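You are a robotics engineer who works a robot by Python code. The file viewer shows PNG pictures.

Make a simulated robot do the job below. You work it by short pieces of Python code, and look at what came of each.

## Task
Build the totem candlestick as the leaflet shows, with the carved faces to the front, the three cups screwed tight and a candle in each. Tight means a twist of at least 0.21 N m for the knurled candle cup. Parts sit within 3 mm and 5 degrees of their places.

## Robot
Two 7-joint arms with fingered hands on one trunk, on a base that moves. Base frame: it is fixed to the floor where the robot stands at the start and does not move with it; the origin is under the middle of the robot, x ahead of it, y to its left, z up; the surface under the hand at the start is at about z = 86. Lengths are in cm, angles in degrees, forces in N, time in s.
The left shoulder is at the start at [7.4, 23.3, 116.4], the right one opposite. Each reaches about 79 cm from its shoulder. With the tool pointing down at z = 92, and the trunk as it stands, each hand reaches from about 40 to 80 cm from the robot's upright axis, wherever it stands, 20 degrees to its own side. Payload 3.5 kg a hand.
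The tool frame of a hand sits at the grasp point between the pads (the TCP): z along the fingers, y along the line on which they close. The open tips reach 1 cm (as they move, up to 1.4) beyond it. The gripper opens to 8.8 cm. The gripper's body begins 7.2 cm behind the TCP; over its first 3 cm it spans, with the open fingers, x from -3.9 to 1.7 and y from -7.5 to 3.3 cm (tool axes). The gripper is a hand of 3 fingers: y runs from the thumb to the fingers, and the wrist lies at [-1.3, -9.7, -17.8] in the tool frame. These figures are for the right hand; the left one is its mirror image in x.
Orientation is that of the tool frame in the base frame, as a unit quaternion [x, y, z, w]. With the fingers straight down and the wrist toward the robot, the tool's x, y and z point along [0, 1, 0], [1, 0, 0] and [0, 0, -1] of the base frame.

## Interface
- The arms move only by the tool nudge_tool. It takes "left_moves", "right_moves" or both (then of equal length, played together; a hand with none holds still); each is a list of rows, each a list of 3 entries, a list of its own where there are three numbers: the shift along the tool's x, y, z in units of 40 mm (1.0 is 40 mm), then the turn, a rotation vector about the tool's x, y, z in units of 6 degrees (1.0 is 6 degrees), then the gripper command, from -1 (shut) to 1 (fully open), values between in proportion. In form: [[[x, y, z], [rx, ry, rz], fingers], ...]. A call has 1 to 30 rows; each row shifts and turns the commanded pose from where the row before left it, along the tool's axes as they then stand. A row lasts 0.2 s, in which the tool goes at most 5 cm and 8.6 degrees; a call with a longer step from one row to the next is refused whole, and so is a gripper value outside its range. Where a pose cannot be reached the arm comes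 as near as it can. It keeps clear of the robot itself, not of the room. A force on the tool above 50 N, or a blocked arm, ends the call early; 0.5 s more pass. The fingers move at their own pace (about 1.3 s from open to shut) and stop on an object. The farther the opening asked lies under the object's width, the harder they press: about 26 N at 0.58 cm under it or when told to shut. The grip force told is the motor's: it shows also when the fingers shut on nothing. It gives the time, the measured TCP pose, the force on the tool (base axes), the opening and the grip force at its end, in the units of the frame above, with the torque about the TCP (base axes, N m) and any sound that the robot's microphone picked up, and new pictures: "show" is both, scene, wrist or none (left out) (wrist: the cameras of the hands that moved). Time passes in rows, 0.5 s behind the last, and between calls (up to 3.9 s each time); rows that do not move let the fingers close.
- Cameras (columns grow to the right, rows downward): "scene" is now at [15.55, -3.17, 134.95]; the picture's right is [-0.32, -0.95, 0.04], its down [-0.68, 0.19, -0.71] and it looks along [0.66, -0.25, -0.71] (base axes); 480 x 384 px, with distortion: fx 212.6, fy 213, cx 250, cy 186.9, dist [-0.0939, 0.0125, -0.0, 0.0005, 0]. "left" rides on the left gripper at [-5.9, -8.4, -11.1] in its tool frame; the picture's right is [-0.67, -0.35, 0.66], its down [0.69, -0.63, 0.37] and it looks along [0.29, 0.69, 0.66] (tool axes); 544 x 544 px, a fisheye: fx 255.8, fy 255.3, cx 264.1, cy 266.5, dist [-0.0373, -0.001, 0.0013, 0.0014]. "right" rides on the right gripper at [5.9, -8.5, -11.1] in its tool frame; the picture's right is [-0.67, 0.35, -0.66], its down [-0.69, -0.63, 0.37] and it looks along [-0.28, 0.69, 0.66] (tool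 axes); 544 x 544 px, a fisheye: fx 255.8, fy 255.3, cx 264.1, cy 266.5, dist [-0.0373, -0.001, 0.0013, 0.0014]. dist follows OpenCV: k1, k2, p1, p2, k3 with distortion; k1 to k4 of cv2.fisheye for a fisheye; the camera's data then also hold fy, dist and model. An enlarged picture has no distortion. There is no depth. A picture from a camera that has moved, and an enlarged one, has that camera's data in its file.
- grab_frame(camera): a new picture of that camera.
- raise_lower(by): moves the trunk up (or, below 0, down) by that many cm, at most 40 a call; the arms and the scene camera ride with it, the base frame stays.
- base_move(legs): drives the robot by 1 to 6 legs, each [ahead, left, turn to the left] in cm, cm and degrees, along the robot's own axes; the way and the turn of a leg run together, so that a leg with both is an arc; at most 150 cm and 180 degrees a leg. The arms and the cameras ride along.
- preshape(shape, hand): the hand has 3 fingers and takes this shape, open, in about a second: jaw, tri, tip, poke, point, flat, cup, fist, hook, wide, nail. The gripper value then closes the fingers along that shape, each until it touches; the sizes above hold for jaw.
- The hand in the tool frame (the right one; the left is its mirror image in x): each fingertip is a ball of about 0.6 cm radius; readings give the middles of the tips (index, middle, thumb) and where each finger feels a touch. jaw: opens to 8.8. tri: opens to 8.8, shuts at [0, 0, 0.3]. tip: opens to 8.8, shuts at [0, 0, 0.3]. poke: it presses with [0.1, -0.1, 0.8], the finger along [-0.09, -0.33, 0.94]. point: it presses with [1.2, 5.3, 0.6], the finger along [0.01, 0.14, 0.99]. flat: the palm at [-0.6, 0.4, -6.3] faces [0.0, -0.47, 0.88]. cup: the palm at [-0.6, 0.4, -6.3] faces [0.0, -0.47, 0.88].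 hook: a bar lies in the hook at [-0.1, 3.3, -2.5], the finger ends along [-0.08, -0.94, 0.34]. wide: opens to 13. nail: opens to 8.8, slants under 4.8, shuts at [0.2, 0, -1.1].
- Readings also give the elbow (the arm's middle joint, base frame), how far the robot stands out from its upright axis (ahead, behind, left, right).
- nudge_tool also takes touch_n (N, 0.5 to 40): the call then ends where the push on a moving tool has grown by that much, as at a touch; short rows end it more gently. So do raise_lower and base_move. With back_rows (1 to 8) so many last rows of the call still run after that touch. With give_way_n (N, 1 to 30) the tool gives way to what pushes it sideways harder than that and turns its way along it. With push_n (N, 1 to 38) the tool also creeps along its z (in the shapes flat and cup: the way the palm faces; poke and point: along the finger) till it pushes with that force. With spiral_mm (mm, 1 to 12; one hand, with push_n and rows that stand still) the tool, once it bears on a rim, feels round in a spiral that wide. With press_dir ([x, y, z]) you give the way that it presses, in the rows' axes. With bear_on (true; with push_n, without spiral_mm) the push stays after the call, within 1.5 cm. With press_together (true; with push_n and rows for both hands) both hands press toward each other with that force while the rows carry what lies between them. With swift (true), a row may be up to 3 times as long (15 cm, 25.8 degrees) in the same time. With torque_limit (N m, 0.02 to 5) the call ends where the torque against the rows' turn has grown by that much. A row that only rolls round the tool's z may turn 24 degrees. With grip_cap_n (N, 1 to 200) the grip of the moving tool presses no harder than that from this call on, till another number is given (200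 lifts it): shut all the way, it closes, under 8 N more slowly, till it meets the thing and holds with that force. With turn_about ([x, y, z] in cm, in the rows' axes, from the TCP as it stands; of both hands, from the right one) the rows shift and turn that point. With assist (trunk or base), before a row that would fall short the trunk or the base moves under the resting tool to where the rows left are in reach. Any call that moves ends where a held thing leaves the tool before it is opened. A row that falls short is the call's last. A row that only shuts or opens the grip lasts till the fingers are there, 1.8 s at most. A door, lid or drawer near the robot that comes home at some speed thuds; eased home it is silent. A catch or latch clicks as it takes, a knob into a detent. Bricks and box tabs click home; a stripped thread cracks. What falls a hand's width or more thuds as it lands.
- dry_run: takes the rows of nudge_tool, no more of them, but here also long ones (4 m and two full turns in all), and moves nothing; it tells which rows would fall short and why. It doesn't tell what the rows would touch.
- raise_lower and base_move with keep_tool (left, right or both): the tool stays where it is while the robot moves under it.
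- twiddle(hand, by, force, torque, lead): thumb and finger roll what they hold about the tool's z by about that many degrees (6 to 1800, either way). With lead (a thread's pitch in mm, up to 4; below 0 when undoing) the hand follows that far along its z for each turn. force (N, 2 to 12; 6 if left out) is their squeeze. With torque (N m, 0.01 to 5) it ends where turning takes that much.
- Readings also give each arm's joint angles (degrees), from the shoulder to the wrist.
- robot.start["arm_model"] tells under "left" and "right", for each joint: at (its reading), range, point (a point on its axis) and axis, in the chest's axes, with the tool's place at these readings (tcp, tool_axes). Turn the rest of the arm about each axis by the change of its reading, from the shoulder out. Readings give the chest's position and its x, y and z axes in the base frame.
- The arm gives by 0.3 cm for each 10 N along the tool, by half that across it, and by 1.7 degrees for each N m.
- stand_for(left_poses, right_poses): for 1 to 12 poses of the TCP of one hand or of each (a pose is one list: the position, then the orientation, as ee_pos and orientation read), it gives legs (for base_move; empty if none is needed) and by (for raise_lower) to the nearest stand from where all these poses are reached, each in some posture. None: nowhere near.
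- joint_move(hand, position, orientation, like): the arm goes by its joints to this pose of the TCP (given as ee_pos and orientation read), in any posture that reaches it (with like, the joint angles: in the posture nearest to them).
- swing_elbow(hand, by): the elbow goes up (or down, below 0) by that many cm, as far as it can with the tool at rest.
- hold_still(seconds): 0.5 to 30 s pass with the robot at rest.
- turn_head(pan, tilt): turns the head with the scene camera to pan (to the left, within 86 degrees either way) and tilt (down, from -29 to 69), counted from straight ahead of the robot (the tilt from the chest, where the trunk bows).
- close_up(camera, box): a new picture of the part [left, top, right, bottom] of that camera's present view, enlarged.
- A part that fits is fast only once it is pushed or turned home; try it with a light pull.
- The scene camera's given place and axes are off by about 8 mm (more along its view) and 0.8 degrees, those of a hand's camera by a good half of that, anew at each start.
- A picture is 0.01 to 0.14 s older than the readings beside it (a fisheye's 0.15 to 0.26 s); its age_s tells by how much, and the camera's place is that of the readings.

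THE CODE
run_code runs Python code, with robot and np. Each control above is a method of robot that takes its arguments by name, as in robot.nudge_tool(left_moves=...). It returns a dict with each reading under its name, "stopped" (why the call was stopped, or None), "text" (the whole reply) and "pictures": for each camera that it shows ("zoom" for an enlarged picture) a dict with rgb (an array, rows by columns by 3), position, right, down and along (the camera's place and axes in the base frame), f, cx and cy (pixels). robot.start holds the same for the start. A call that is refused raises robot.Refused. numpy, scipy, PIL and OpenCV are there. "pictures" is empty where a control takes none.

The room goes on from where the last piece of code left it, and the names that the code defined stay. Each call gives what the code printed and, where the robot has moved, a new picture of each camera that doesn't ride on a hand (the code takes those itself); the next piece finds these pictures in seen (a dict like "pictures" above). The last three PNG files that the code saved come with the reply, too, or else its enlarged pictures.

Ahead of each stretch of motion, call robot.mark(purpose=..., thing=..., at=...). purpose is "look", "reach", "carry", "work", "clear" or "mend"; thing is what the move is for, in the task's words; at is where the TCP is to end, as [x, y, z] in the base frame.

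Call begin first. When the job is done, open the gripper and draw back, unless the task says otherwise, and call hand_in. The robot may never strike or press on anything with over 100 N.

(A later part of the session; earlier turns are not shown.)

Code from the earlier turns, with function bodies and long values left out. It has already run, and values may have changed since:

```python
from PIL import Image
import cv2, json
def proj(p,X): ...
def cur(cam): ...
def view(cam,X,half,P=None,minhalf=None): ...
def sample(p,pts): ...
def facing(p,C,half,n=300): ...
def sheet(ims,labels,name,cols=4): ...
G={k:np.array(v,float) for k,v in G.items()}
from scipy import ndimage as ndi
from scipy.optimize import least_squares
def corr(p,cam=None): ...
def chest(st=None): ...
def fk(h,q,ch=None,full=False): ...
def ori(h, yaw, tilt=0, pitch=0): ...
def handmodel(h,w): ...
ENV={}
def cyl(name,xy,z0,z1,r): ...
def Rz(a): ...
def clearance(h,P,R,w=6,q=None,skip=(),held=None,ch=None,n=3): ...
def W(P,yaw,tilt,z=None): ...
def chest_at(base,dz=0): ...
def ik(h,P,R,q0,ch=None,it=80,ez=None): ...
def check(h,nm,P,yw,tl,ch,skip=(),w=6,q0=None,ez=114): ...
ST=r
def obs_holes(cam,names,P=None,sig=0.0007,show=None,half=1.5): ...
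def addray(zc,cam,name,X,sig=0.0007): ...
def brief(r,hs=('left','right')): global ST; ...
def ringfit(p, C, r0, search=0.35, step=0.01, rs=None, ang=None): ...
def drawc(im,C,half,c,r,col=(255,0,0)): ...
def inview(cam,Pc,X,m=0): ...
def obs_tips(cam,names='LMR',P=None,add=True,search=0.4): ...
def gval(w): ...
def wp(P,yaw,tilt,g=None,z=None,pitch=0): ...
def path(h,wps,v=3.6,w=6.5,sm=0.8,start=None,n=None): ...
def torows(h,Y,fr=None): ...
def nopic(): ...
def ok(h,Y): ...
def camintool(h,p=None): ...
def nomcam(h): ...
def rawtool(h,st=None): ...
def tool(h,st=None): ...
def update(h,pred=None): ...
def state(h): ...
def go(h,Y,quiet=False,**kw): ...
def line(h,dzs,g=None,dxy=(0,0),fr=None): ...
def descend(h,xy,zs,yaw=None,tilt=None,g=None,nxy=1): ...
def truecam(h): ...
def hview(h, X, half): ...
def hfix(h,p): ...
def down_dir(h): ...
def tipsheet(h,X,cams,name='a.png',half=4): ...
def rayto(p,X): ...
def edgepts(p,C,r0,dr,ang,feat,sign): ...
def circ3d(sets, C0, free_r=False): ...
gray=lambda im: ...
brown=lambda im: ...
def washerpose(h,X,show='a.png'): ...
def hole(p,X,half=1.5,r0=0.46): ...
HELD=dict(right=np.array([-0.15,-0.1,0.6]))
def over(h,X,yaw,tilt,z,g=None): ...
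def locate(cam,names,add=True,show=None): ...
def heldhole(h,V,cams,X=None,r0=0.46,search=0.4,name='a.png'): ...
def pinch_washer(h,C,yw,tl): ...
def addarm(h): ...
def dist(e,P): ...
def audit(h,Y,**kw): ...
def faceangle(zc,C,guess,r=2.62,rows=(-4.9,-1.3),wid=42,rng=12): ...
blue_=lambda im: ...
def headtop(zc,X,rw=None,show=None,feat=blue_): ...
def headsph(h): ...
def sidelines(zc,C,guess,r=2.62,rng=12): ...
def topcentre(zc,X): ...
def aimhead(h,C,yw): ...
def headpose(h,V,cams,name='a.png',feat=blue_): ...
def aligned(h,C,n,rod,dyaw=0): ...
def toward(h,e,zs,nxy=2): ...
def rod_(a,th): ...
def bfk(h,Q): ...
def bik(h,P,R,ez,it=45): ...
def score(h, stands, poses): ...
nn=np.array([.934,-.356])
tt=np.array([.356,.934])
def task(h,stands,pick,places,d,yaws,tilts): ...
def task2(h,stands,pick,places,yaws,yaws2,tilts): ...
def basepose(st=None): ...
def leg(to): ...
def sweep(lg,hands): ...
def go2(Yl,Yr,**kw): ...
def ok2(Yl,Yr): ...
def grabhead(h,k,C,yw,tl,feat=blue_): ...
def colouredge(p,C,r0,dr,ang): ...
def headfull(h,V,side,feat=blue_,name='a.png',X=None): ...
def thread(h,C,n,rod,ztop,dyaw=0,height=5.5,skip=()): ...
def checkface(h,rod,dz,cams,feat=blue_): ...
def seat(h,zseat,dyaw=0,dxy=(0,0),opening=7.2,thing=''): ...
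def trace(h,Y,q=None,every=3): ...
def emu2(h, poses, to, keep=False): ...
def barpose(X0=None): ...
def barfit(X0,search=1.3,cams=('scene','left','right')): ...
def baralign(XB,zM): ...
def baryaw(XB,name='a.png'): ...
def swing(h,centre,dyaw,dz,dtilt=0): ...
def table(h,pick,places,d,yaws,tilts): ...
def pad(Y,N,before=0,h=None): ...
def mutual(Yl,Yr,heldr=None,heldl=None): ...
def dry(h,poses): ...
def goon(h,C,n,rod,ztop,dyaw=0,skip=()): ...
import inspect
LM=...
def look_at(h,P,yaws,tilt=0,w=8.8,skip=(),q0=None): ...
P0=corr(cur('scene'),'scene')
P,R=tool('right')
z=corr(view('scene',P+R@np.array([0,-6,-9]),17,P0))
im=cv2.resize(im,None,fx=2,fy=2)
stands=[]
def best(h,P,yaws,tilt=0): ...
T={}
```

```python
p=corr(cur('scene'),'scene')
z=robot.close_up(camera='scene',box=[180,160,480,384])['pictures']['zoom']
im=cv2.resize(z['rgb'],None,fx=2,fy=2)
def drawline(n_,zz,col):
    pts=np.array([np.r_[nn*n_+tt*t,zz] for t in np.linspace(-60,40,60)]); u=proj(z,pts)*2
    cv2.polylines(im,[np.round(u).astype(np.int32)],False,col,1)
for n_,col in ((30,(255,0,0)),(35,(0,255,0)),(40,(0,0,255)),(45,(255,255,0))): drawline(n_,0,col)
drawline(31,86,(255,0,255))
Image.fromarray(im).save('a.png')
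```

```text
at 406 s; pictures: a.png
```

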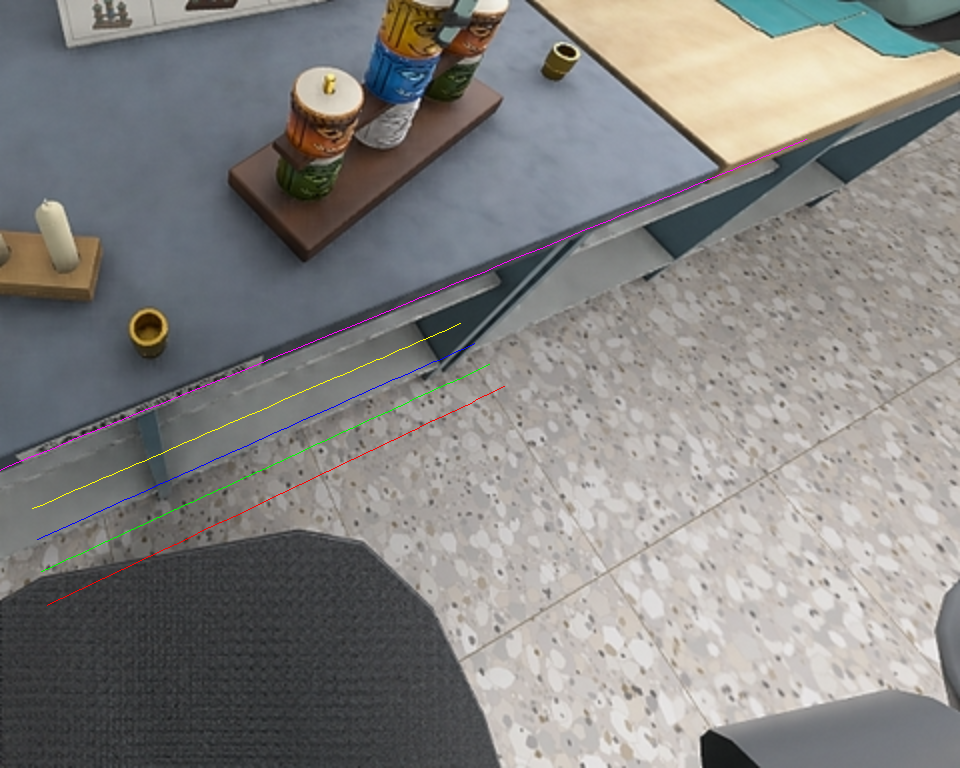

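```python
s=state('right'); yw=-20
Yr=path('right',[wp(s[:2],s[3],s[4],z=110.2),wp(s[:2]+[-2,-4],s[3],s[4]-6,z=111.5)],v=[2.2,2.5])
xy=aimhead('left',G['pan1'],yw)
Yl=path('left',[wp(xy,yw,0,z=94),wp(xy,yw,0,z=91)],v=[3.4,2.5])
N=max(len(Yl),len(Yr)); Yl=pad(Yl,N,h='left'); Yr=pad(Yr,N,h='right')
audit('right',Yr,dry=False); audit('left',Yl,dry=False)
robot.mark(purpose='reach',thing='drip pan',at=[float(xy[0]),float(xy[1]),87.4])
if ok2(Yl,Yr):
    r=go2(Yl,Yr)
    zc=hview('left',G['pan1'],5); C,rr,e=hole(zc,G['pan1'],1.0); print(C,rr,e)
    sheet([cv2.resize(zc['rgb'],(700,700))],['hand'],'a.png')
```

```text
right 8 rows; end q [ 64.  85. -29. 113. 110. -91.  76.] e 0.0 elbow [ -1. -34. 118.] [(0.1, 'fing', 'stackM', 0), (1.9, 'body', 'stackM', 0), (2.1, 'fing', 'rodM', 0), (2.2, 'body', 'rodM', 0), (5.6, 'fing', 'stackR', 0), (6.6, 'fing', 'stackL', 0)]
left 8 rows; end q [ 80.  89. -89. 109.  69. -56.  88.] e 0.0 elbow [ 56.  50. 120.] [(2.6, 'fing', 'pan1', 7), (6.4, 'body', 'pan1', 7), (8.2, 'body', 'table', 7), (10.3, 'cam', 'can1', 7), (14.1, 'cam', 'pan1', 7), (14.7, 'cam', 'table', 7)]
t 407.9 stopped: None
  > left joints allow a turn about the tool's z of: [20.0, -70.0]
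  > right joints allow a turn about the tool's z of: [70.0, -90.0]
left [75.99 21.1  90.93] ypr [-19.95   0.07  -0.09] F [-0.1, 0.4, -0.2] T [-0.03, 0.0, 0.0] w 8.27 0.1 q [77.7, 89.0, -86.7, 109.4, 68.7, -56.4, 87.9] elb [55.79, 49.79, 120.03]
right [ 36.33 -33.04 111.46] ypr [-34.13  11.91  -0.08] F [-0.3, -0.3, -0.6] T [0.0, 0.01, 0.0] w 7.12 0.1 q [64.0, 85.6, -29.3, 113.2, 110.6, -90.0, 75.9] elb [-1.69, -34.03, 118.39]
chest [12.07, 17.94, 114.94] base [10.45, 18.83, -34.4] trunk [-22.7, 22.7]
   est left [75.97 21.18 90.89] off [ 0.01 -0.12 -0.11]
   est right [ 36.33 -33.   111.49] off [-0.06 -0.07 -0.01]
[75.78 21.28 86.51] 0.45996273183364655 0.0007330980036852341
at 408 s; pictures: scene, a.png
```

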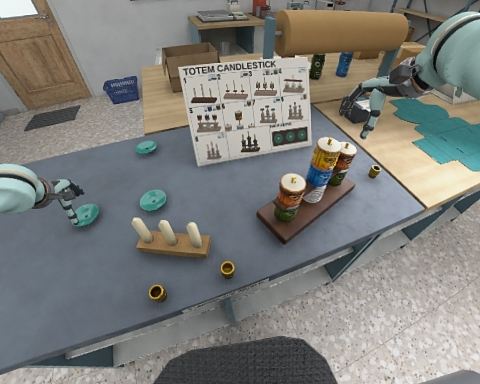

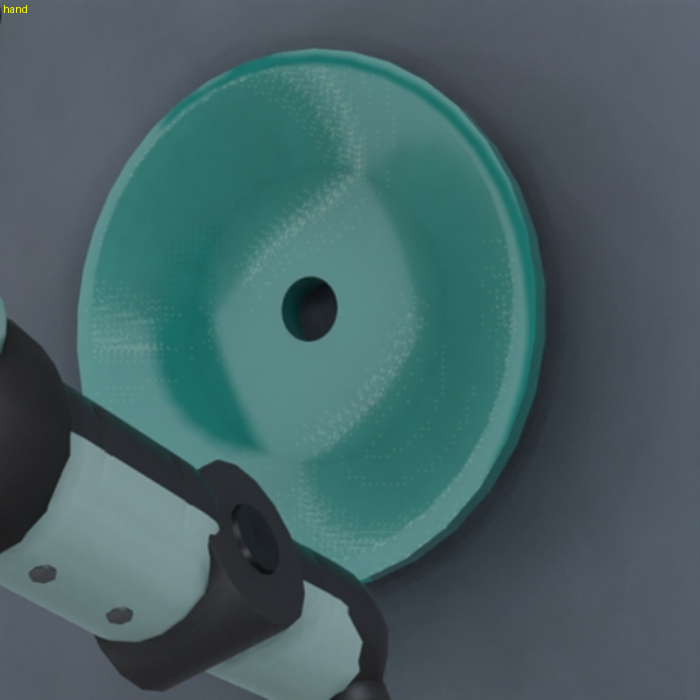

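```python
def grabpan(h,k,C,yw,cap=10):
    xy=aimhead(h,C,yw); z0=state(h)[2]
    Y=descend(h,xy,[z for z in (90.2,89.2,88.5,88.0,87.65,87.42) if z<z0-0.2],yaw=yw,tilt=0,nxy=2)
    if not ok(h,Y): return False
    r=go(h,Y,touch_n=4)
    if r['stopped']: return False
    r=go(h,line(h,[0]*4,g=-1),grip_cap_n=cap)
    zc=hview(h,G[k],5); C,rr,e=hole(zc,G[k],1.0); P,R=tool(h); HELD[h]=R.T@(C-P); print(C,round(rr,3),round(e,4),HELD[h])
    sheet([cv2.resize(zc['rgb'],(600,600))],['hand'],'a.png')
    good=r[h+'_gripper_force']>cap*0.7 and all(t is not None for t in r.get(h+'_touch',[None]))
    if good: ENV.pop(k); LM[:]=[x for x in LM if x!=k]
    return good
print(grabpan('left','pan1',C,yw))
```

```text
t 410.0 stopped: None
  > left joints allow a turn about the tool's z of: [20.0, -70.0]
left [75.72 21.34 87.46] ypr [-19.95   0.07  -0.09] F [-0.2, -0.6, -0.2] T [-0.04, 0.0, -0.03] w 8.27 0.1 q [75.2, 86.8, -89.4, 108.1, 62.0, -53.0, 91.7] elb [56.03, 49.38, 118.59]
chest [12.06, 17.94, 114.96] base [10.45, 18.83, -34.4] trunk [-22.7, 22.7]
   est [75.84 21.36 87.48] off target [-0.08 -0.02  0.06] [ 0.08  0.04 -0.1 ]
t 411.4 stopped: None
  > left joints allow a turn about the tool's z of: [20.0, -70.0]
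left [75.75 21.36 87.45] ypr [-19.95   0.07  -0.09] F [0.3, -0.4, 0.1] T [-0.02, 0.0, -0.03] w 6.33 10.2 q [75.2, 86.8, -89.4, 108.1, 62.0, -52.9, 91.6] elb [56.03, 49.38, 118.59]
    {'left_mean force': [-0.3, 0.0, 0.0], 'left_touch': [[-0.48, 3.75, 0.23], [0.71, 3.81, 0.36], [-0.04, -3.37, 0.1]]}
chest [12.07, 17.94, 114.96] base [10.45, 18.83, -34.4] trunk [-22.7, 22.7]
   est [75.83 21.37 87.5 ] off target [-0.01  0.    0.02] [ 0.02  0.01 -0.02]
[76.13 21.03 86.51] 0.466 0.0008 [-0.21  0.4   0.99]
True
at 411 s; pictures: scene, a.png
```

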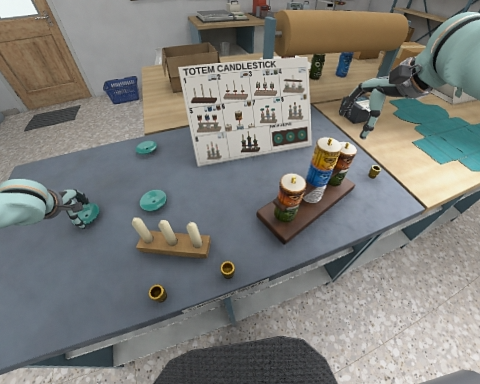

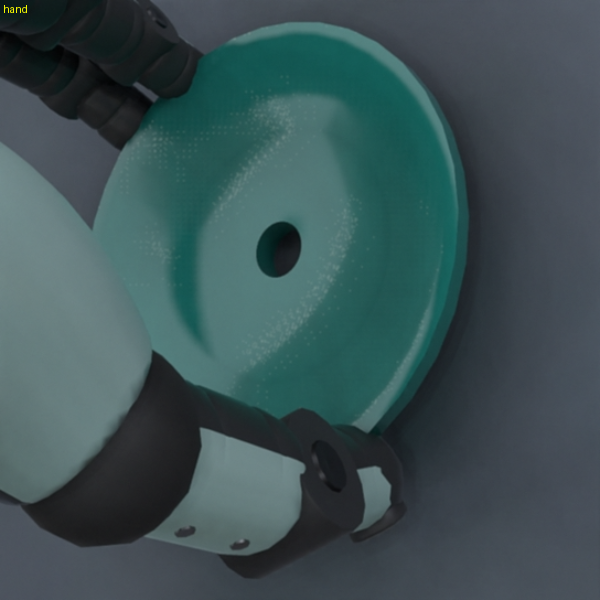

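```python
teal=lambda im:(im[...,1]-im[...,0])/(im[...,1]+im[...,0]+20.)
def panedges(z,C,n,angs=np.arange(0,360,3),lo=0.13):
    # silhouette points of the pan (teal inside, anything else outside)
    e1=np.cross([0,1,0],n); e1/=np.linalg.norm(e1); e2=np.cross(n,e1); a=np.radians(angs); u=np.cos(a)[:,None]*e1+np.sin(a)[:,None]*e2
    v=z['position']-C; v-=n*(v@n); v/=np.linalg.norm(v); hh=np.where(u@v>0.3,0.57,0.92)
    rr=np.linspace(3.25,4.15,91); pts=C+hh[:,None,None]*n+u[:,None,:]*rr[None,:,None]
    im=sample(z,pts).astype(float); g=teal(im); out=[]
    for i in range(len(a)):
        gi=ndi.gaussian_filter1d(g[i],1.2); ins=gi>lo
        if not ins[:8].all() or ins[-8:].any(): continue
        j=np.where(ins)[0][-1]; o=im[i,min(j+8,90):].mean(0)
        if o.mean()<55: continue
        w=slice(max(j-8,0),min(j+8,90)); d=np.linalg.norm(np.diff(ndi.gaussian_filter1d(im[i],1.5,axis=0),axis=0),axis=1); 
        k=np.arange(90)[w]; k=k[k>=j-4]; wt=d[k]**2; jj=(k*wt).sum()/wt.sum()+0.5
        out.append(C+hh[i]*n+u[i]*np.interp(jj,np.arange(91),rr))
    return np.array(out)
def holeedges(z,C,n):
    C2,r2,sc=ringfit(z,C,0.46,0.35); a=np.radians(np.arange(0,360,12))
    return C2+r2*np.c_[np.cos(a),np.sin(a),0*a],r2,sc,C2
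def panpose(h,V,cams,X=None,name='a.png',rpan=3.69,usehole=True):
    P,R=tool(h); C=P+R@HELD[h] if X is None else np.array(X,float); n=np.array([0,0,1.]); zs={c:V[c](C+[0,0,.6],4.8) for c in cams}; zh={c:V[c](C,1.6) for c in cams}
    for it in range(3):
        E={c:panedges(zs[c],C,n) for c in cams}; Hh={c:holeedges(zh[c],C,n) for c in cams}
        def f(x):
            n=np.array([x[3],x[4],1.]); n/=np.linalg.norm(n); out=[]
            def rad(z,pts,hh):
                o=z['position']; d=pts-o; c=x[:3]+hh*n; return np.linalg.norm(o+d*(((c-o)@n)/(d@n))[:,None]-c,axis=1)
            for c in cams:
                wgt=1 if c==h else 0.6
                if len(E[c]): out.append(wgt*(np.minimum(rad(zs[c],E[c],0.57),rad(zs[c],E[c],0.92))-rpan))
                if usehole: out.append(wgt*(rad(zh[c],Hh[c][0],0)-0.46))
            return np.concatenate(out)
        s=least_squares(f,np.r_[C,n[:2]/n[2]],loss='cauchy',f_scale=0.015); C=s.x[:3]; n=np.r_[s.x[3:],1]; n/=np.linalg.norm(n)
    sh=[]
    for c in cams:
        z=zs[c]; im=z['rgb'].copy()
        for u in proj(z,np.r_[E[c].reshape(-1,3),Hh[c][0]]): cv2.circle(im,tuple(np.round(u).astype(int)),1,(255,0,0),-1)
        k=480/im.shape[0]; im=cv2.resize(im,None,fx=k,fy=k); o=(im.shape[1]-480)//2; sh.append(np.ascontiguousarray(im[:480,o:o+480]))
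    sheet(sh,cams,name,3)
    print('hole',C,'tilt',np.degrees(np.arctan(s.x[3:])),'res',round(np.median(np.abs(s.fun)),4),{c:(len(E[c]),round(Hh[c][1],3)) for c in cams},'in tool',R.T@(C-P),R.T@n); return C,n
V={'left':lambda X,half:hview('left',X,half)}
C,n=panpose('left',V,['left'])
def pansph(h):
    P,R=tool(h); c=HELD[h]; a=np.linspace(0,2*np.pi,13)[:-1]
    return np.r_[np.c_[c+np.c_[3.4*np.cos(a),3.4*np.sin(a),0*a-0.7],np.full(12,.35)],np.c_[c+np.c_[1.8*np.cos(a),1.8*np.sin(a),0*a+0.2],np.full(12,.35)]]
to=[9.9,18.0,-57]; lg=leg(to); print(lg, np.array(to[:2])@nn)
Pl,Rl=tool('left'); Pr,Rr=tool('right')
for k in ('left arm','right arm'): ENV.pop(k,None)
sweep(lg,{'left':(np.r_[Pl[:2],104],Rl,pansph('left')),'right':(Pr,Rr,None)})
print(emu2('left',[[75.8,21.4,104,-20,0]],to))
```

```text
hole [76.1  21.02 86.54] tilt [ 0.2  -0.09] res 0.0058 {'left': (50, np.float64(0.466))} in tool [-0.23  0.37  0.96] [-0.    0.01 -1.  ]
[-0.1886510457121273, -1.24202450149562, -22.713983775359154] 2.8386000000000013
[10.9 18.7] n 3.5 [([76.0, 21.0, 104.0], [(18.8, 'held', 'can1')]), ([36.0, -33.0, 111.0], [(4.6, 'fing', 'stackM')])]
[10.8 18.6] n 3.4 [([76.0, 17.0, 104.0], [(17.1, 'fing', 'can1')]), ([33.0, -35.0, 111.0], [(6.4, 'fing', 'stackM')])]
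[10.6 18.4] n 3.3 [([75.0, 13.0, 104.0], [(15.5, 'fing', 'can1')]), ([29.0, -36.0, 111.0], [(9.0, 'fing', 'stackM')])]
[10.4 18.3] n 3.2 [([75.0, 8.0, 104.0], [(14.5, 'fing', 'can1')]), ([25.0, -37.0, 111.0], [(11.1, 'fing', 'stackR')])]
[10.3 18.2] n 3.1 [([74.0, 4.0, 104.0], [(14.3, 'fing', 'can1')]), ([21.0, -38.0, 111.0], [(13.9, 'fing', 'stackR')])]
[10.1 18.1] n 3.0 [([72.0, -0.0, 104.0], [(13.5, 'fing', 'leaflet')]), ([17.0, -39.0, 111.0], [(17.2, 'fing', 'stackR')])]
[ 9.9 18. ] n 2.8 [([71.0, -5.0, 104.0], [(10.2, 'fing', 'leaflet')]), ([13.0, -40.0, 111.0], [(20.8, 'fing', 'stackR')])]
every row is in reach
at 411 s; pictures: scene, a.png
```

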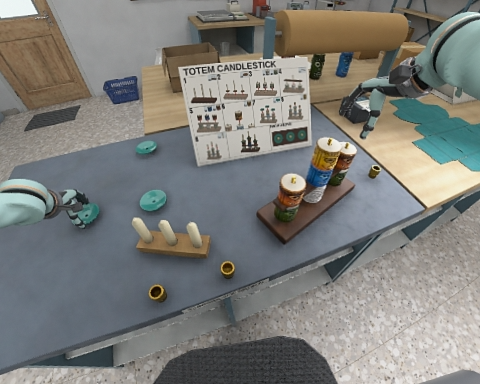

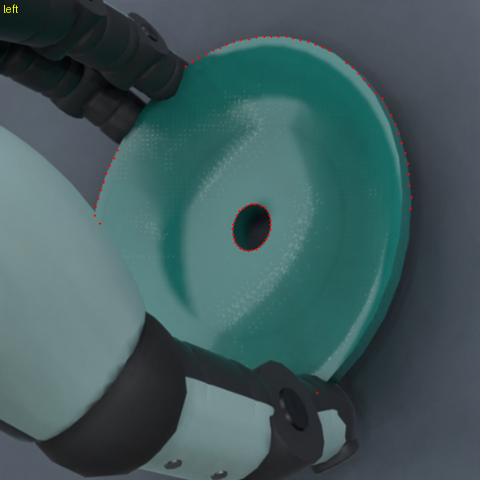

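```python
HELD['left']=tool('left')[1].T@(C-tool('left')[0])
robot.mark(purpose='carry',thing='drip pan',at=[37.4,-38.4,102.9])
s=state('left')
Y=path('left',[wp(s[:2],s[3],0,z=89),wp(s[:2]+[-1,0],s[3]-1,0,z=94),wp([70,18],-26,0,z=106)],v=[1.2,2.8,3.4])
audit('left',Y,held=pansph('left'),w=7.4,dry=False)
if ok('left',Y):
    r=go('left',Y)
    if not r['stopped'] and r['left_gripper_force']>7 and r['left_gripper_width']>6:
        C,n=panpose('left',{'left':lambda X,half:hview('left',X,half)},['left'])
        if n[2]>0.99:
            r=robot.base_move(legs=[leg(to)]); brief(r); update('left'); update('right'); print(basepose(),r['stopped'])
```

```text
left 10 rows; end q [ 98.  96. -81. 120.  96. -77.  83.] e 0.0 elbow [ 54.  51. 125.] [(4.9, 'body', 'table', 0), (9.3, 'cam', 'can1', 0), (11.4, 'cam', 'table', 0), (11.7, 'held', 'pan2', 0), (12.5, 'cam', 'rack', 0), (13.3, 'held', 'can1', 7)]
t 413.7 stopped: None
  > left joints allow a turn about the tool's z of: [100.0, -90.0]
left [ 69.86  18.04 106.16] ypr [-26.15  -0.24   0.39] F [0.4, 0.5, 0.2] T [0.01, 0.0, 0.0] w 6.33 10.6 q [95.6, 96.1, -78.4, 120.6, 97.1, -77.9, 82.9] elb [53.37, 50.74, 124.83]
    {'left_touch': [[-0.45, 3.76, 0.31], [0.7, 3.81, 0.31], [0.02, -3.35, 0.17]]}
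chest [12.04, 17.93, 114.96] base [10.45, 18.83, -34.4] trunk [-22.7, 22.7]
   est [ 69.9   18.01 106.09] off target [-0.1   0.01  0.09] [-0.11 -0.13  0.24]
hole [ 70.12  17.64 105.12] tilt [ 0.05 -0.97] res 0.0052 {'left': (68, np.float64(0.468))} in tool [-0.24  0.36  0.97] [-0.01  0.   -1.  ]
t 415.5 stopped: None
left [ 64.07  -5.43 106.07] ypr [-48.78  -0.12   0.32] F [0.8, -0.5, -0.4] T [-0.02, 0.0, -0.01] w 6.33 10.2 q [95.6, 96.1, -78.4, 120.6, 97.1, -77.9, 82.8] elb [61.62, 31.48, 125.1]
    {'left_touch': [[-0.49, 3.69, 0.24], [0.6, 3.79, 0.35], [0.03, -3.34, 0.21]]}
right [ 13.42 -39.6  111.4 ] ypr [-56.68  11.92  -0.21] F [0.0, 0.1, 0.1] T [0.0, 0.03, -0.02] w 7.12 0.1 q [63.9, 85.6, -29.3, 113.2, 110.6, -89.9, 75.9] elb [-22.07, -26.11, 118.62]
chest [10.56, 16.99, 115.11] base [9.6, 17.9, -56.5] trunk [-22.7, 22.7]
[  9.8   18.16 -56.99] None
at 416 s; pictures: scene, a.png
```

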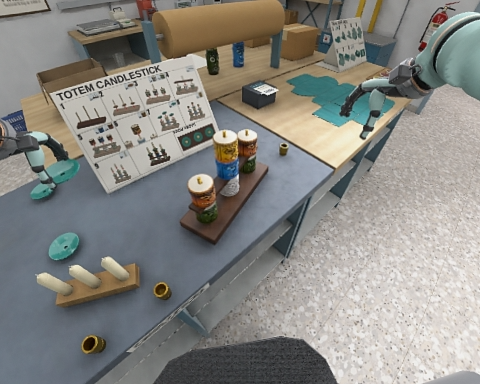

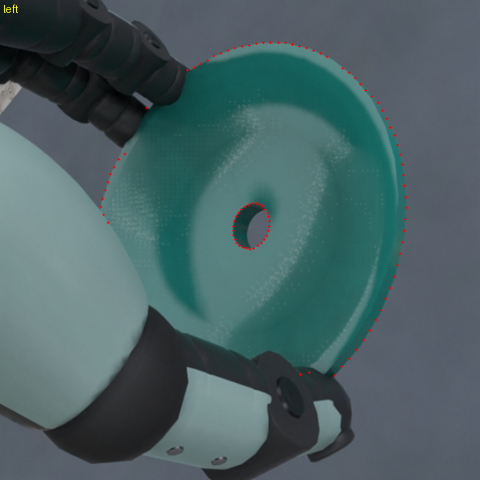

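```python
V={c:locate(c,LM) for c in ['scene']}
for yw in (-60,-50,-40):
    e=over('left',G['tipR'],yw,0,z=105.4)
    Y=path('left',[wp([50,-26],(yw-49)/2,0,z=108),wp([43,-38],yw,0,z=107),e],v=[3.6,3.2,2.2])
    audit('left',Y,held=pansph('left'),w=7.4)
    e2=list(e); e2[2]=102.9; audit('left',np.r_[Y,path('left',[e2],start=Y[-1])],held=pansph('left'),w=8.6,skip=('rodR','stackR'))
nopic()
```

```text
scene located by [('tipL', 0.02), ('tipM', 0.01), ('tipR', 0.0), ('pan2', 0.0), ('pan3', 0.01)] shift [ 0.03 -0.04  0.  ] [-0.01  0.    0.  ]
left 17 rows; end q [109.  18. -79.  57.  95. -85.  88.] e 0.0 elbow [ 45.  -3. 122.] [(1.4, 'fing', 'stackM', 11), (1.4, 'held', 'rodR', 15), (2.3, 'held', 'stackM', 10), (2.4, 'held', 'stackR', 16), (3.2, 'fing', 'stackR', 16), (3.6, 'fing', 'rodR', 16)]
    every row is in reach
left fingertips at the last pose, as now bent (base frame): [[39.1, -42.1, 105.1], [40.3, -41.4, 105.1], [35.7, -35.1, 105.2]]
left 20 rows; end q [107.  18. -81.  58.  92. -83.  89.] e 0.0 elbow [ 45.  -3. 121.] [(0.8, 'fing', 'stackM', 11), (2.3, 'held', 'stackM', 10), (3.3, 'body', 'stackM', 19), (3.3, 'fing', 'rodM', 11), (4.0, 'body', 'rodM', 19), (4.3, 'body', 'rodR', 19)]
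    every row is in reach
left fingertips at the last pose, as now bent (base frame): [[39.1, -42.1, 102.6], [40.3, -41.4, 102.6], [35.7, -35.1, 102.7]]
left 17 rows; end q [111.  15. -81.  52.  97. -91.  99.] e 0.0 elbow [ 43.  -3. 123.] [(1.2, 'fing', 'stackM', 11), (1.4, 'held', 'rodR', 15), (2.4, 'held', 'stackM', 10), (2.4, 'held', 'stackR', 16), (3.2, 'fing', 'stackR', 16), (3.6, 'fing', 'rodM', 11)]
    every row is in reach
left fingertips at the last pose, as now bent (base frame): [[39.7, -41.8, 105.1], [40.7, -40.9, 105.1], [35.0, -35.5, 105.2]]
left 20 rows; end q [109.  14. -83.  54.  95. -89. 100.] e 0.0 elbow [ 43.  -3. 121.] [(0.6, 'fing', 'stackM', 11), (2.4, 'held', 'stackM', 10), (3.0, 'fing', 'rodM', 11), (3.8, 'body', 'stackM', 19), (4.3, 'body', 'rodR', 19), (4.5, 'body', 'rodM', 19)]
    every row is in reach
left fingertips at the last pose, as now bent (base frame): [[39.7, -41.8, 102.6], [40.7, -40.9, 102.6], [35.0, -35.5, 102.7]]
left 17 rows; end q [113.  10. -83.  46. 100. -97. 108.] e 0.0 elbow [ 40.  -4. 123.] [(1.2, 'fing', 'stackM', 10), (1.4, 'held', 'rodR', 15), (2.4, 'held', 'stackR', 16), (2.6, 'held', 'stackM', 10), (3.2, 'fing', 'stackR', 16), (3.6, 'fing', 'rodR', 16)]
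    every row is in reach
left fingertips at the last pose, as now bent (base frame): [[40.2, -41.3, 105.1], [41.1, -40.3, 105.1], [34.5, -35.9, 105.2]]
left 20 rows; end q [111.  10. -84.  47.  98. -95. 109.] e 0.0 elbow [ 41.  -4. 121.] [(0.6, 'fing', 'stackM', 11), (2.6, 'held', 'stackM', 10), (3.1, 'fing', 'rodM', 10), (4.3, 'body', 'rodR', 19), (4.3, 'body', 'stackM', 10), (4.7, 'body', 'stackR', 19)]
    every row is in reach
left fingertips at the last pose, as now bent (base frame): [[40.2, -41.3, 102.6], [41.1, -40.3, 102.6], [34.5, -35.9, 102.7]]
at 416 s; pictures: scene, none.png
```

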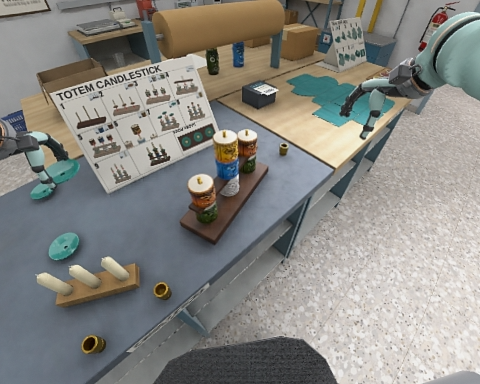

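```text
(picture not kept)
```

```python
yw=-46; e=over('left',G['tipR'],yw,0,z=105.3)
Y=path('left',[wp([48,-25],-47,0,z=112.5),wp(np.array(e[:2])+[0.8,0],yw,0,z=112),wp(e[:2],yw,0,z=108),e],v=[3.8,3.4,2.4,1.8])
audit('left',Y,held=pansph('left'),w=7.4,dry=False)
if ok('left',Y):
    r=go('left',Y)
    V={c:locate(c,LM) for c in ['scene','left']}
    C,n=panpose('left',V,['left','scene']); print('off',C-G['tipR'])
```

```text
left 18 rows; end q [112.  13. -84.  50.  99. -93. 102.] e 0.0 elbow [ 42.  -4. 123.] [(1.5, 'held', 'rodR', 17), (2.3, 'held', 'stackR', 17), (3.1, 'fing', 'stackR', 17), (3.3, 'fing', 'rodM', 10), (3.5, 'held', 'stackM', 15), (3.6, 'fing', 'rodR', 17)]
t 420.0 stopped: None
  > left joints allow a turn about the tool's z of: [90.0, -20.0]
left [ 37.29 -38.28 105.34] ypr [-45.95   0.04  -0.11] F [0.6, -0.7, -0.4] T [0.02, 0.0, 0.0] w 6.34 9.9 q [112.2, 14.5, -82.2, 53.3, 98.5, -94.3, 104.6] elb [42.65, -3.59, 122.87]
    {'left_touch': [[-0.43, 3.8, 0.33], [0.66, 3.8, 0.32], [0.05, -3.29, 0.23]]}
chest [10.45, 16.71, 115.06] base [9.6, 17.9, -56.5] trunk [-22.7, 22.7]
   est [ 37.35 -38.32 105.32] off target [-0.11 -0.02  0.02] [ 0.03  0.07 -0.06]
scene located by [('tipL', 0.01), ('tipM', 0.01), ('pan2', 0.0)] shift [ 0.01 -0.03  0.01] [-0.01 -0.   -0.  ]
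left located by [('tipM', 0.0)] shift [-0.03  0.1   0.04] [ 0.02 -0.    0.02]
hole [ 37.32 -38.74 104.35] tilt [-0.88 -0.91] res 0.0101 {'left': (61, np.float64(0.472)), 'scene': (27, np.float64(0.446))} in tool [-0.31  0.28  0.97] [-0.02  0.   -1.  ]
off [-0.23 -0.02  1.49]
at 420 s; pictures: scene, a.png
```

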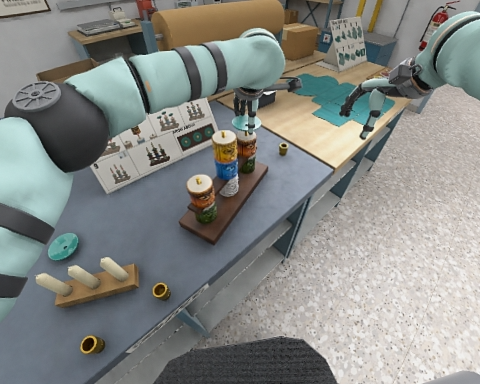

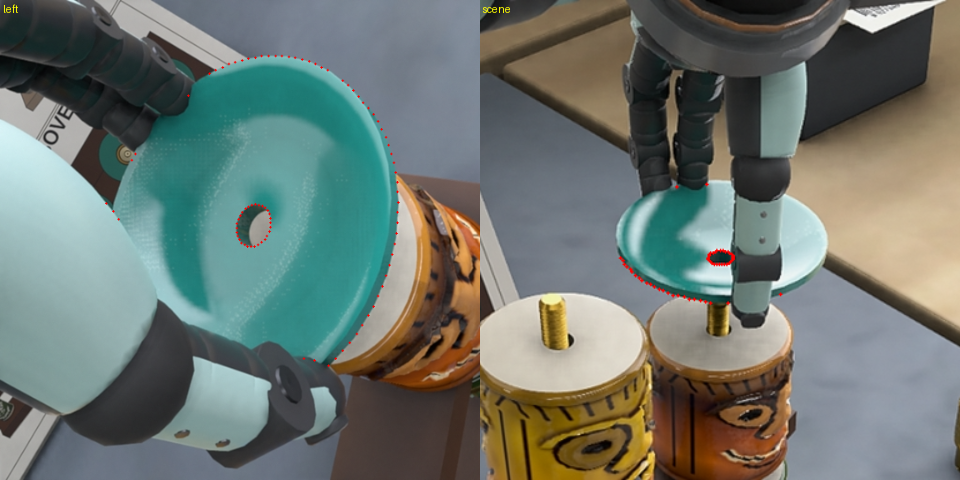

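```python
def setpan(h,C,n,rod,ztop):
    n=n+[0,0,1]; n/=np.linalg.norm(n); e=aligned(h,C,n,G[rod]); zc_=e[2]-(C[2]-0.5-G[rod][2]); zseat=e[2]-(C[2]-0.5-ztop)
    zs=[z for z in zc_+np.array([0.7,0.4,0.15,-0.1,-0.4,-0.8,-1.1,-1.3,-1.45,-1.6,-1.75,-1.9]) if z<e[2]-0.05]
    Y=toward(h,e,zs)
    if not ok(h,Y): return False
    r=go(h,Y,touch_n=3); z=tool(h)[0][2]; print('z',z,'tip contact',zc_,'seat',zseat)
    return bool(r['stopped']) and abs(z-zseat)<0.35
good=setpan('left',C,n,'tipR',101.42); print(good)
V={c:locate(c,LM) for c in ['scene','left']}
sheet([facing(V['left'](G['tipR'],5),G['tipR'],5,480)[0],facing(V['scene'](G['tipR'],5),G['tipR'],5,480)[0]],['l','s'],'a.png')
```

```text
t 423.0 stopped: stopped in row 12 (left hand): the force on the tool changed by as much as was asked; the commanded pose now lies on the row's line, as far along as the tool got
  > left joints allow a turn about the tool's z of: [90.0, -20.0]
  > stopped in row 12 (left hand): the force on the tool changed by as much as was asked; the commanded pose now lies on the row's line, as far along as the tool got
left [ 37.54 -38.46 102.72] ypr [-45.84   0.32   0.13] F [1.0, 0.1, 0.3] T [-0.06, 0.0, 0.01] w 6.1 10.8 q [112.0, 14.8, -86.8, 54.6, 98.8, -89.6, 105.1] elb [42.67, -3.64, 122.37]
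    {'left_touch': [[-0.39, 3.8, 0.24], [0.76, 3.79, 0.28], [-0.1, -3.16, 0.23]]}
chest [10.42, 16.71, 114.71] base [9.6, 17.9, -56.5] trunk [-22.4, 23.0]
   est [ 37.56 -38.41 102.74] off target [-0.03 -0.12  0.3 ] [ 0.05 -0.32  0.23]
z 102.73626191936603 tip contact 104.33136228799427 seat 102.88530733391741
True
scene located by [('tipL', 0.01), ('tipM', 0.01), ('tipR', 0.0), ('pan2', 0.0)] shift [ 0.01 -0.02  0.  ] [-0.02 -0.    0.01]
left located by [('tipM', 0.03), ('tipR', 0.03)] shift [-0.07  0.08  0.15] [ 0.16  0.03 -0.08]
at 423 s; pictures: scene, a.png
```

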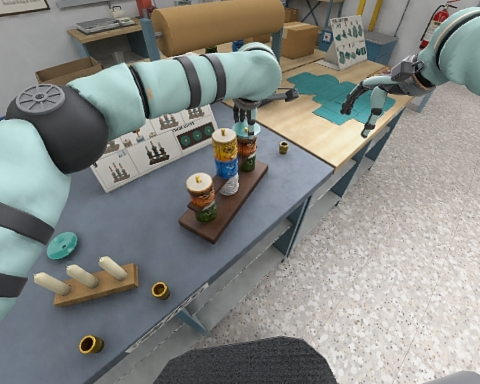

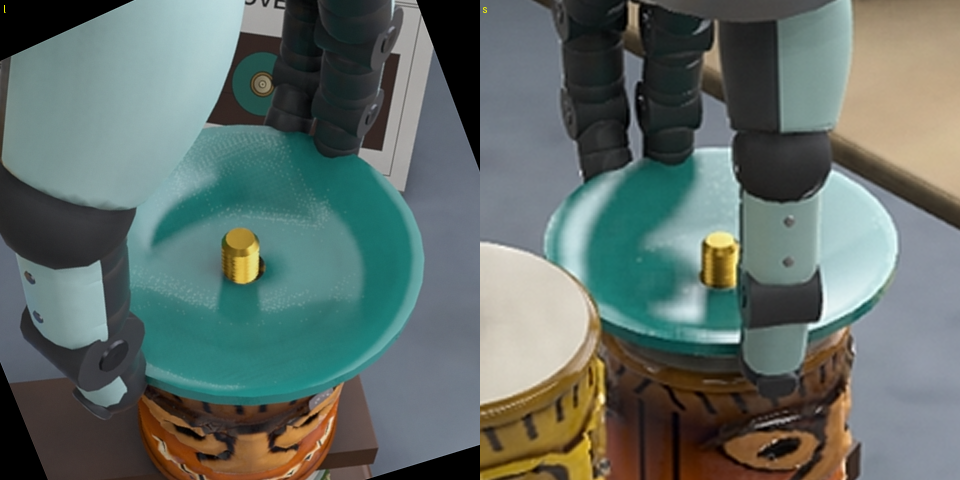

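```python
robot.mark(purpose='clear',thing='drip pan',at=[37.5,-38.4,111.0])
r=go('left',line('left',[0],g=1))
cyl('panR',G['tipR'],101.4,102.9,3.75)
s=state('left'); yw=-20; xy=aimhead('left',G['pan3'],yw)
Y=path('left',[wp(s[:2],s[3],0,z=106),wp(s[:2]+[1,0],s[3],0,z=111.5),wp([52,-20],-40,0,z=112.5),wp([70,0],-28,0,z=105),wp([86,-1],yw,0,z=96),wp(xy,yw,0,z=93),wp(xy,yw,0,z=91)],v=[2,3,3.8,4,4,3.4,2.5])
audit('left',Y); trace('left',Y,every=3)
nopic()
```

```text
t 424.4 stopped: None
  > left joints allow a turn about the tool's z of: [90.0, -20.0]
left [ 37.54 -38.46 102.69] ypr [-45.84   0.32   0.13] F [-0.4, 0.8, 0.2] T [0.0, 0.0, 0.05] w 8.55 0.2 q [112.0, 14.8, -86.9, 54.7, 98.7, -89.6, 105.2] elb [42.96, -3.34, 122.04]
    {'left_mean force': [0.1, -0.04, 0.47]}
chest [10.42, 16.7, 114.71] base [9.6, 17.9, -56.5] trunk [-22.4, 23.0]
   est [ 37.56 -38.41 102.72] off target [-0.   -0.   -0.02] [-0.   -0.01 -0.01]
left 27 rows; end q [ 80.  69. -90.  47.  98. -51.  56.] e 0.0 elbow [ 63.  19. 116.] [(0.4, 'fing', 'panR', 0), (1.8, 'fing', 'stackR', 0), (2.6, 'fing', 'pan3', 26), (2.9, 'fing', 'rodM', 6), (3.5, 'body', 'panR', 0), (3.7, 'fing', 'rodR', 0)]
    every row is in reach
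left fingertips at the last pose, as now bent (base frame): [[96.6, -6.7, 90.6], [97.1, -5.4, 90.5], [87.4, -2.8, 90.7]]
0 [ 38. -38. 103. -46.   0.] [112.  14. -87.  52.  99. -89. 104.] 0.0 [ 42.  -4. 122.]
3 [ 38. -38. 109. -46.   0.] [117.  15. -84.  49. 104. -95. 100.] 0.0 [ 42.  -3. 125.]
6 [ 44. -32. 112. -44.   0.] [ 118.   34.  -84.   74.  108. -100.  110.] 0.0 [ 50.   2. 128.]
9 [ 50. -23. 112. -41.   0.] [ 117.   55.  -85.   97.  109. -101.  115.] 0.0 [ 57.  10. 129.]
12 [ 57. -14. 110. -36.   0.] [113.  74. -86. 111. 106. -99. 114.] 0.0 [ 61.  19. 128.]
15 [ 65.  -6. 107. -31.   0.] [105.  92. -86. 118.  99. -91. 106.] 0.0 [ 62.  29. 126.]
18 [ 73.  -0. 103. -26.   0.] [ 97. 100. -89. 112.  91. -77.  93.] 0.0 [ 61.  33. 125.]
21 [ 83.  -1.  97. -21.   0.] [ 89.  91. -92.  87.  88. -62.  81.] 0.0 [ 63.  29. 122.]
24 [ 91.  -4.  93. -20.   0.] [ 82.  73. -91.  54.  96. -53.  60.] 0.0 [ 63.  21. 117.]
26 [ 92.  -4.  91. -20.   0.] [ 80.  69. -90.  47.  98. -51.  56.] 0.0 [ 63.  19. 116.]
at 424 s; pictures: scene, none.png
```

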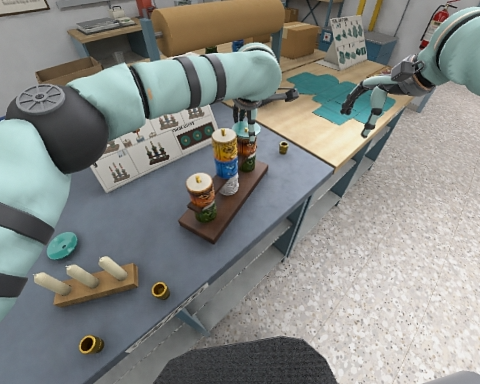

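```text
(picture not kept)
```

```python
def clear_of(h,Y,names,held=None,w=None):
    q=np.array(ST[h+'_joint angles']); best={}
    for i,y in enumerate(Y):
        R=ori(h,*y[3:6]); q=ik(h,y[:3],R,q,it=25)[0]
        for c,a,b_ in clearance(h,y[:3],R,w or (y[6]+1)*4.4,q,held=held,n=500):
            if b_ in names and (b_ not in best or c<best[b_][0]): best[b_]=(c,a,i)
    print(best); return min(v[0] for v in best.values())
m=clear_of('left',Y,('leaflet','coasters','can1','can2','can3','right arm'))
robot.mark(purpose='reach',thing='drip pan',at=[float(xy[0]),float(xy[1]),87.4])
if m>4 and ok('left',Y):
    r=go('left',Y)
    zc=hview('left',G['pan3'],5); C,rr,e=hole(zc,G['pan3'],1.0); print(C,rr,e)
    sheet([cv2.resize(zc['rgb'],(500,500))],['hand'],'a.png')
```

```text
{'right arm': (10.1, 'cam', 0), 'can3': (15.1, 'fing', 14), 'can2': (13.8, 'fing', 16), 'can1': (13.1, 'upper', 26), 'leaflet': (8.0, 'cam', 26), 'coasters': (38.0, 'fing', 0)}
t 431.0 stopped: None
  > left joints allow a turn about the tool's z of: [40.0, -40.0]
left [91.92 -4.45 90.74] ypr [-19.95   0.41   0.01] F [0.7, 0.0, -1.1] T [0.02, -0.01, -0.02] w 8.54 0.1 q [81.1, 70.7, -91.4, 50.1, 96.9, -50.2, 58.3] elb [63.34, 19.81, 116.25]
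chest [10.6, 16.8, 114.46] base [9.6, 17.9, -56.5] trunk [-22.4, 23.0]
   est [92.01 -4.5  90.84] off target [-0.06  0.   -0.16] [ 0.04  0.29 -0.  ]
[92.05 -4.63 86.51] 0.4681222619439464 0.0006734952086370483
at 431 s; pictures: scene, a.png
```

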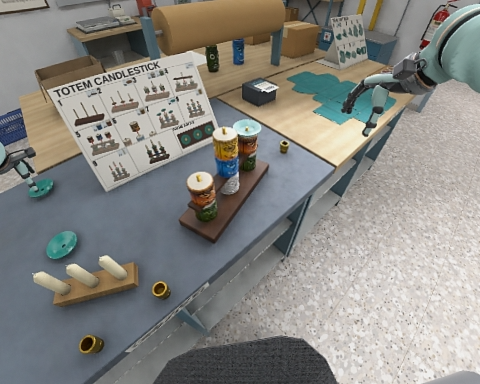

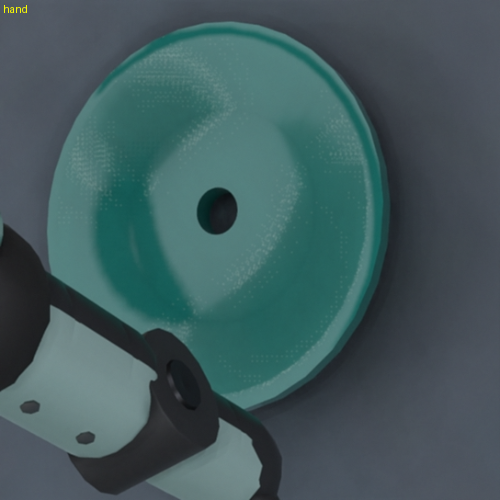

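```python
def grabpan(h,k,yw,cap=10):
    HV={h:lambda X,half:hview(h,X,half)}
    C,n=panpose(h,HV,[h],X=hole(hview(h,G[k],5),G[k],1.0)[0]); dz=float(np.clip(C[2]-86.53,-0.3,0.3))
    if n[2]<0.999: return False
    xy=C[:2]-(Rz(yw)@np.array([0.1,-0.1,0]))[:2]; z0=state(h)[2]
    Y=descend(h,xy,[z+dz for z in (90.2,89.2,88.5,88.0,87.65,87.45) if z+dz<z0-0.2],yaw=yw,tilt=0,nxy=2)
    if not ok(h,Y): return False
    r=go(h,Y,touch_n=4)
    if r['stopped']: return False
    r=go(h,line(h,[0]*4,g=-1),grip_cap_n=cap)
    C,n=panpose(h,HV,[h],X=hole(hview(h,C,5),C,1.0)[0]); P,R=tool(h); HELD[h]=R.T@(C-P)
    good=r[h+'_gripper_force']>cap*0.7 and all(t is not None for t in r.get(h+'_touch',[None])) and n[2]>0.998
    if good: ENV.pop(k); LM[:]=[x for x in LM if x!=k]
    return good
print(grabpan('left','pan3',yw))
```

```text
hole [91.98 -4.65 86.62] tilt [ 0.14 -0.05] res 0.0058 {'left': (67, np.float64(0.466))} in tool [-0.13  0.03  4.21] [-0.  0. -1.]
t 432.9 stopped: None
  > left joints allow a turn about the tool's z of: [30.0, -40.0]
left [92.02 -4.6  87.37] ypr [-19.79   0.13  -0.19] F [0.6, -0.5, 0.5] T [0.02, -0.01, -0.01] w 8.54 0.0 q [77.8, 67.8, -91.3, 47.2, 94.9, -46.4, 58.1] elb [63.31, 19.38, 114.18]
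chest [10.61, 16.81, 114.46] base [9.6, 17.9, -56.5] trunk [-22.4, 23.0]
   est [91.97 -4.55 87.43] off target [ 0.04 -0.03 -0.12] [ 0.09  0.11 -0.18]
t 434.6 stopped: None
  > left joints allow a turn about the tool's z of: [30.0, -40.0]
left [92.02 -4.6  87.38] ypr [-19.79   0.1   -0.35] F [0.4, -0.8, 0.8] T [0.01, 0.0, 0.0] w 6.58 9.7 q [77.8, 67.8, -91.3, 47.2, 94.9, -46.4, 58.1] elb [63.31, 19.38, 114.18]
    {'left_mean force': [0.03, 0.25, 0.0], 'left_touch': [[-0.5, 3.3, 0.33], [0.77, 3.39, 0.26], [0.02, -3.79, 0.13]]}
chest [10.6, 16.8, 114.47] base [9.6, 17.9, -56.5] trunk [-22.4, 23.0]
   est [91.99 -4.56 87.39] off target [ 0.02 -0.01 -0.04] [ 0.03  0.02 -0.12]
hole [91.92 -4.6  86.46] tilt [0.29 0.09] res 0.007 {'left': (45, np.float64(0.466))} in tool [-0.06 -0.06  0.94] [ 0.    0.01 -1.  ]
True
at 435 s; pictures: scene, a.png
```

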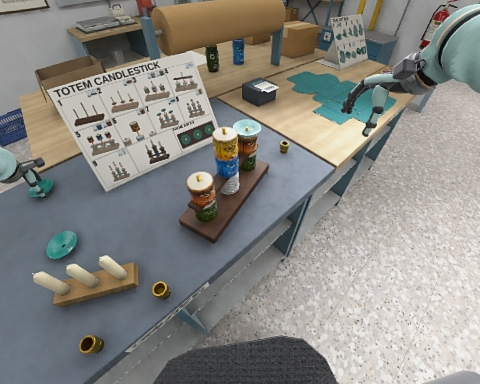

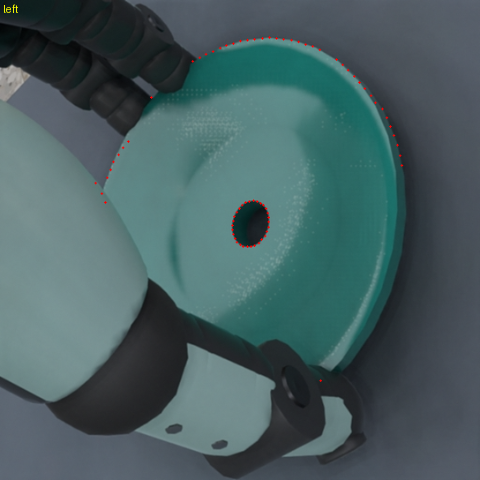

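```python
s=state('left'); yw=-40; e=over('left',G['tipM'],yw,0,z=110.8)
Y=path('left',[wp(s[:2],s[3],0,z=89),wp(s[:2]+[-1,0.5],s[3],0,z=93),wp([72,0],-28,0,z=104),wp([52,-15],-36,0,z=112),wp(np.array(e[:2])+[0.7,0.7],yw,0,z=113),e],v=[1.2,2.8,3.8,3.8,3.2,1.6])
audit('left',Y,held=pansph('left'),w=7.4,dry=False); m=clear_of('left',Y,('leaflet','can1','can2','can3','right arm'),held=pansph('left'),w=7.4)
robot.mark(purpose='carry',thing='drip pan',at=[float(e[0]),float(e[1]),108.35])
if m>4 and ok('left',Y):
    r=go('left',Y)
    V={c:locate(c,LM) for c in ['scene','left']}
    C,n=panpose('left',V,['left','scene']); print('off',C-G['tipM'])
```

```text
left 26 rows; end q [ 122.   33.  -87.   83.  113. -104.  126.] e 0.0 elbow [ 48.   2. 130.] [(1.6, 'held', 'rodM', 25), (2.3, 'held', 'stackM', 25), (3.3, 'fing', 'stackM', 25), (3.8, 'fing', 'rodM', 25), (4.8, 'body', 'table', 0), (6.2, 'body', 'rodM', 25)]
{'leaflet': (7.7, 'cam', 0), 'can1': (11.5, 'upper', 0), 'can2': (14.4, 'fing', 11), 'can3': (14.9, 'fing', 13), 'right arm': (12.2, 'cam', 24)}
t 440.9 stopped: None
  > left joints allow a turn about the tool's z of: [140.0, -50.0]
left [ 38.32 -28.54 111.11] ypr [-40.05   0.01   0.26] F [-0.1, -0.5, -0.2] T [0.0, 0.0, -0.01] w 6.28 9.9 q [122.6, 33.7, -87.5, 84.9, 113.7, -104.1, 126.6] elb [48.54, 2.43, 130.22]
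    {'left_touch': [[-0.48, 3.32, 0.29], [0.7, 3.43, 0.32], [-0.1, -3.66, 0.14]]}
chest [10.52, 16.75, 114.81] base [9.6, 17.9, -56.5] trunk [-22.4, 23.0]
   est [ 38.36 -28.64 110.99] off target [-0.06  0.1   0.19] [-0.02  0.04  0.17]
scene located by [('tipL', 0.01), ('tipR', 0.01), ('pan2', 0.0)] shift [ 0.01 -0.02  0.01] [-0.02 -0.    0.01]
left located by [('tipL', 0.01), ('tipR', 0.0)] shift [-0.15 -0.02 -0.04] [-0.03  0.05  0.03]
hole [ 38.03 -28.72 110.12] tilt [ 1.52 -0.58] res 0.0116 {'left': (58, np.float64(0.465)), 'scene': (46, np.float64(0.449))} in tool [-0.27 -0.21  0.87] [ 0.01  0.02 -1.  ]
off [-0.31  0.03  1.75]
at 441 s; pictures: scene, a.png
```

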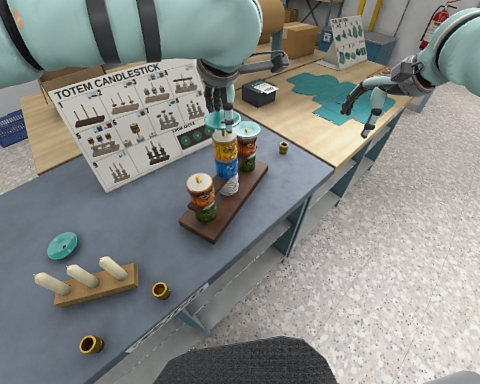

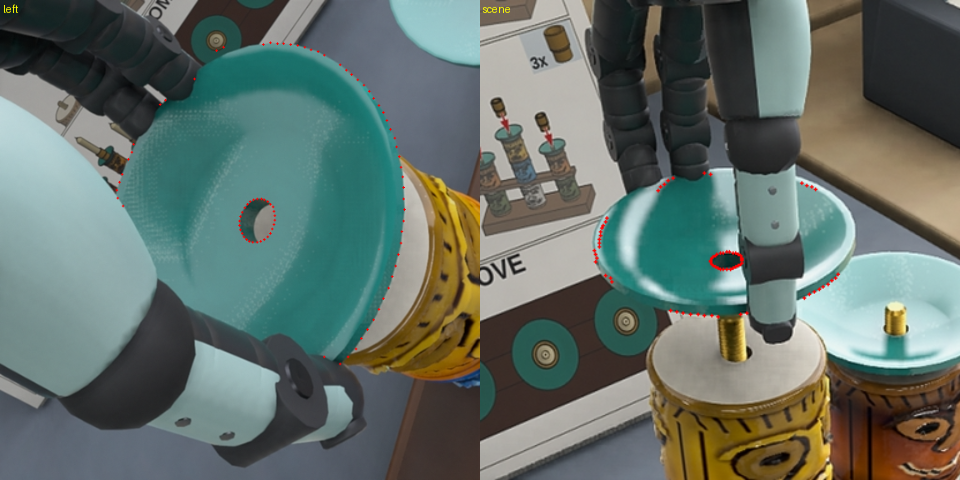

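```python
good=setpan('left',C,n,'tipM',106.92); print(good)
V={c:locate(c,LM) for c in ['scene','left']}
sheet([facing(V['left'](G['tipM'],5),G['tipM'],5,480)[0],facing(V['scene'](G['tipM'],5),G['tipM'],5,480)[0]],['l','s'],'a.png')
```

```text
t 443.3 stopped: stopped in row 9 (left hand): the force on the tool changed by as much as was asked; the commanded pose now lies on the row's line, as far along as the tool got
  > left joints allow a turn about the tool's z of: [150.0, -50.0]
  > stopped in row 9 (left hand): the force on the tool changed by as much as was asked; the commanded pose now lies on the row's line, as far along as the tool got
left [ 38.77 -28.5  108.57] ypr [-39.94  -0.17  -0.46] F [-1.9, -2.6, -0.6] T [-0.03, -0.01, 0.03] w 6.36 9.7 q [120.5, 33.6, -88.8, 87.1, 110.2, -102.3, 128.2] elb [49.01, 2.02, 129.17]
    {'left_touch': [[-0.55, 3.27, 0.23], [0.65, 3.22, 0.3], [-0.09, -3.74, 0.13]]}
chest [10.54, 16.7, 114.71] base [9.6, 17.9, -56.5] trunk [-22.5, 23.0]
   est [ 38.73 -28.57 108.59] off target [0.06 0.1  0.75] [0.04 0.08 0.16]
z 108.59152045802381 tip contact 109.74292311628145 seat 108.29311852736758
True
scene located by [('tipL', 0.0), ('tipR', 0.01), ('pan2', 0.0)] shift [ 0.01 -0.02  0.01] [-0.02 -0.01  0.01]
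left located by [('tipL', 0.0), ('tipM', 0.0), ('tipR', 0.01)] shift [ 0.03  0.12 -0.04] [ 0.04 -0.    0.04]
at 443 s; pictures: scene, a.png
```

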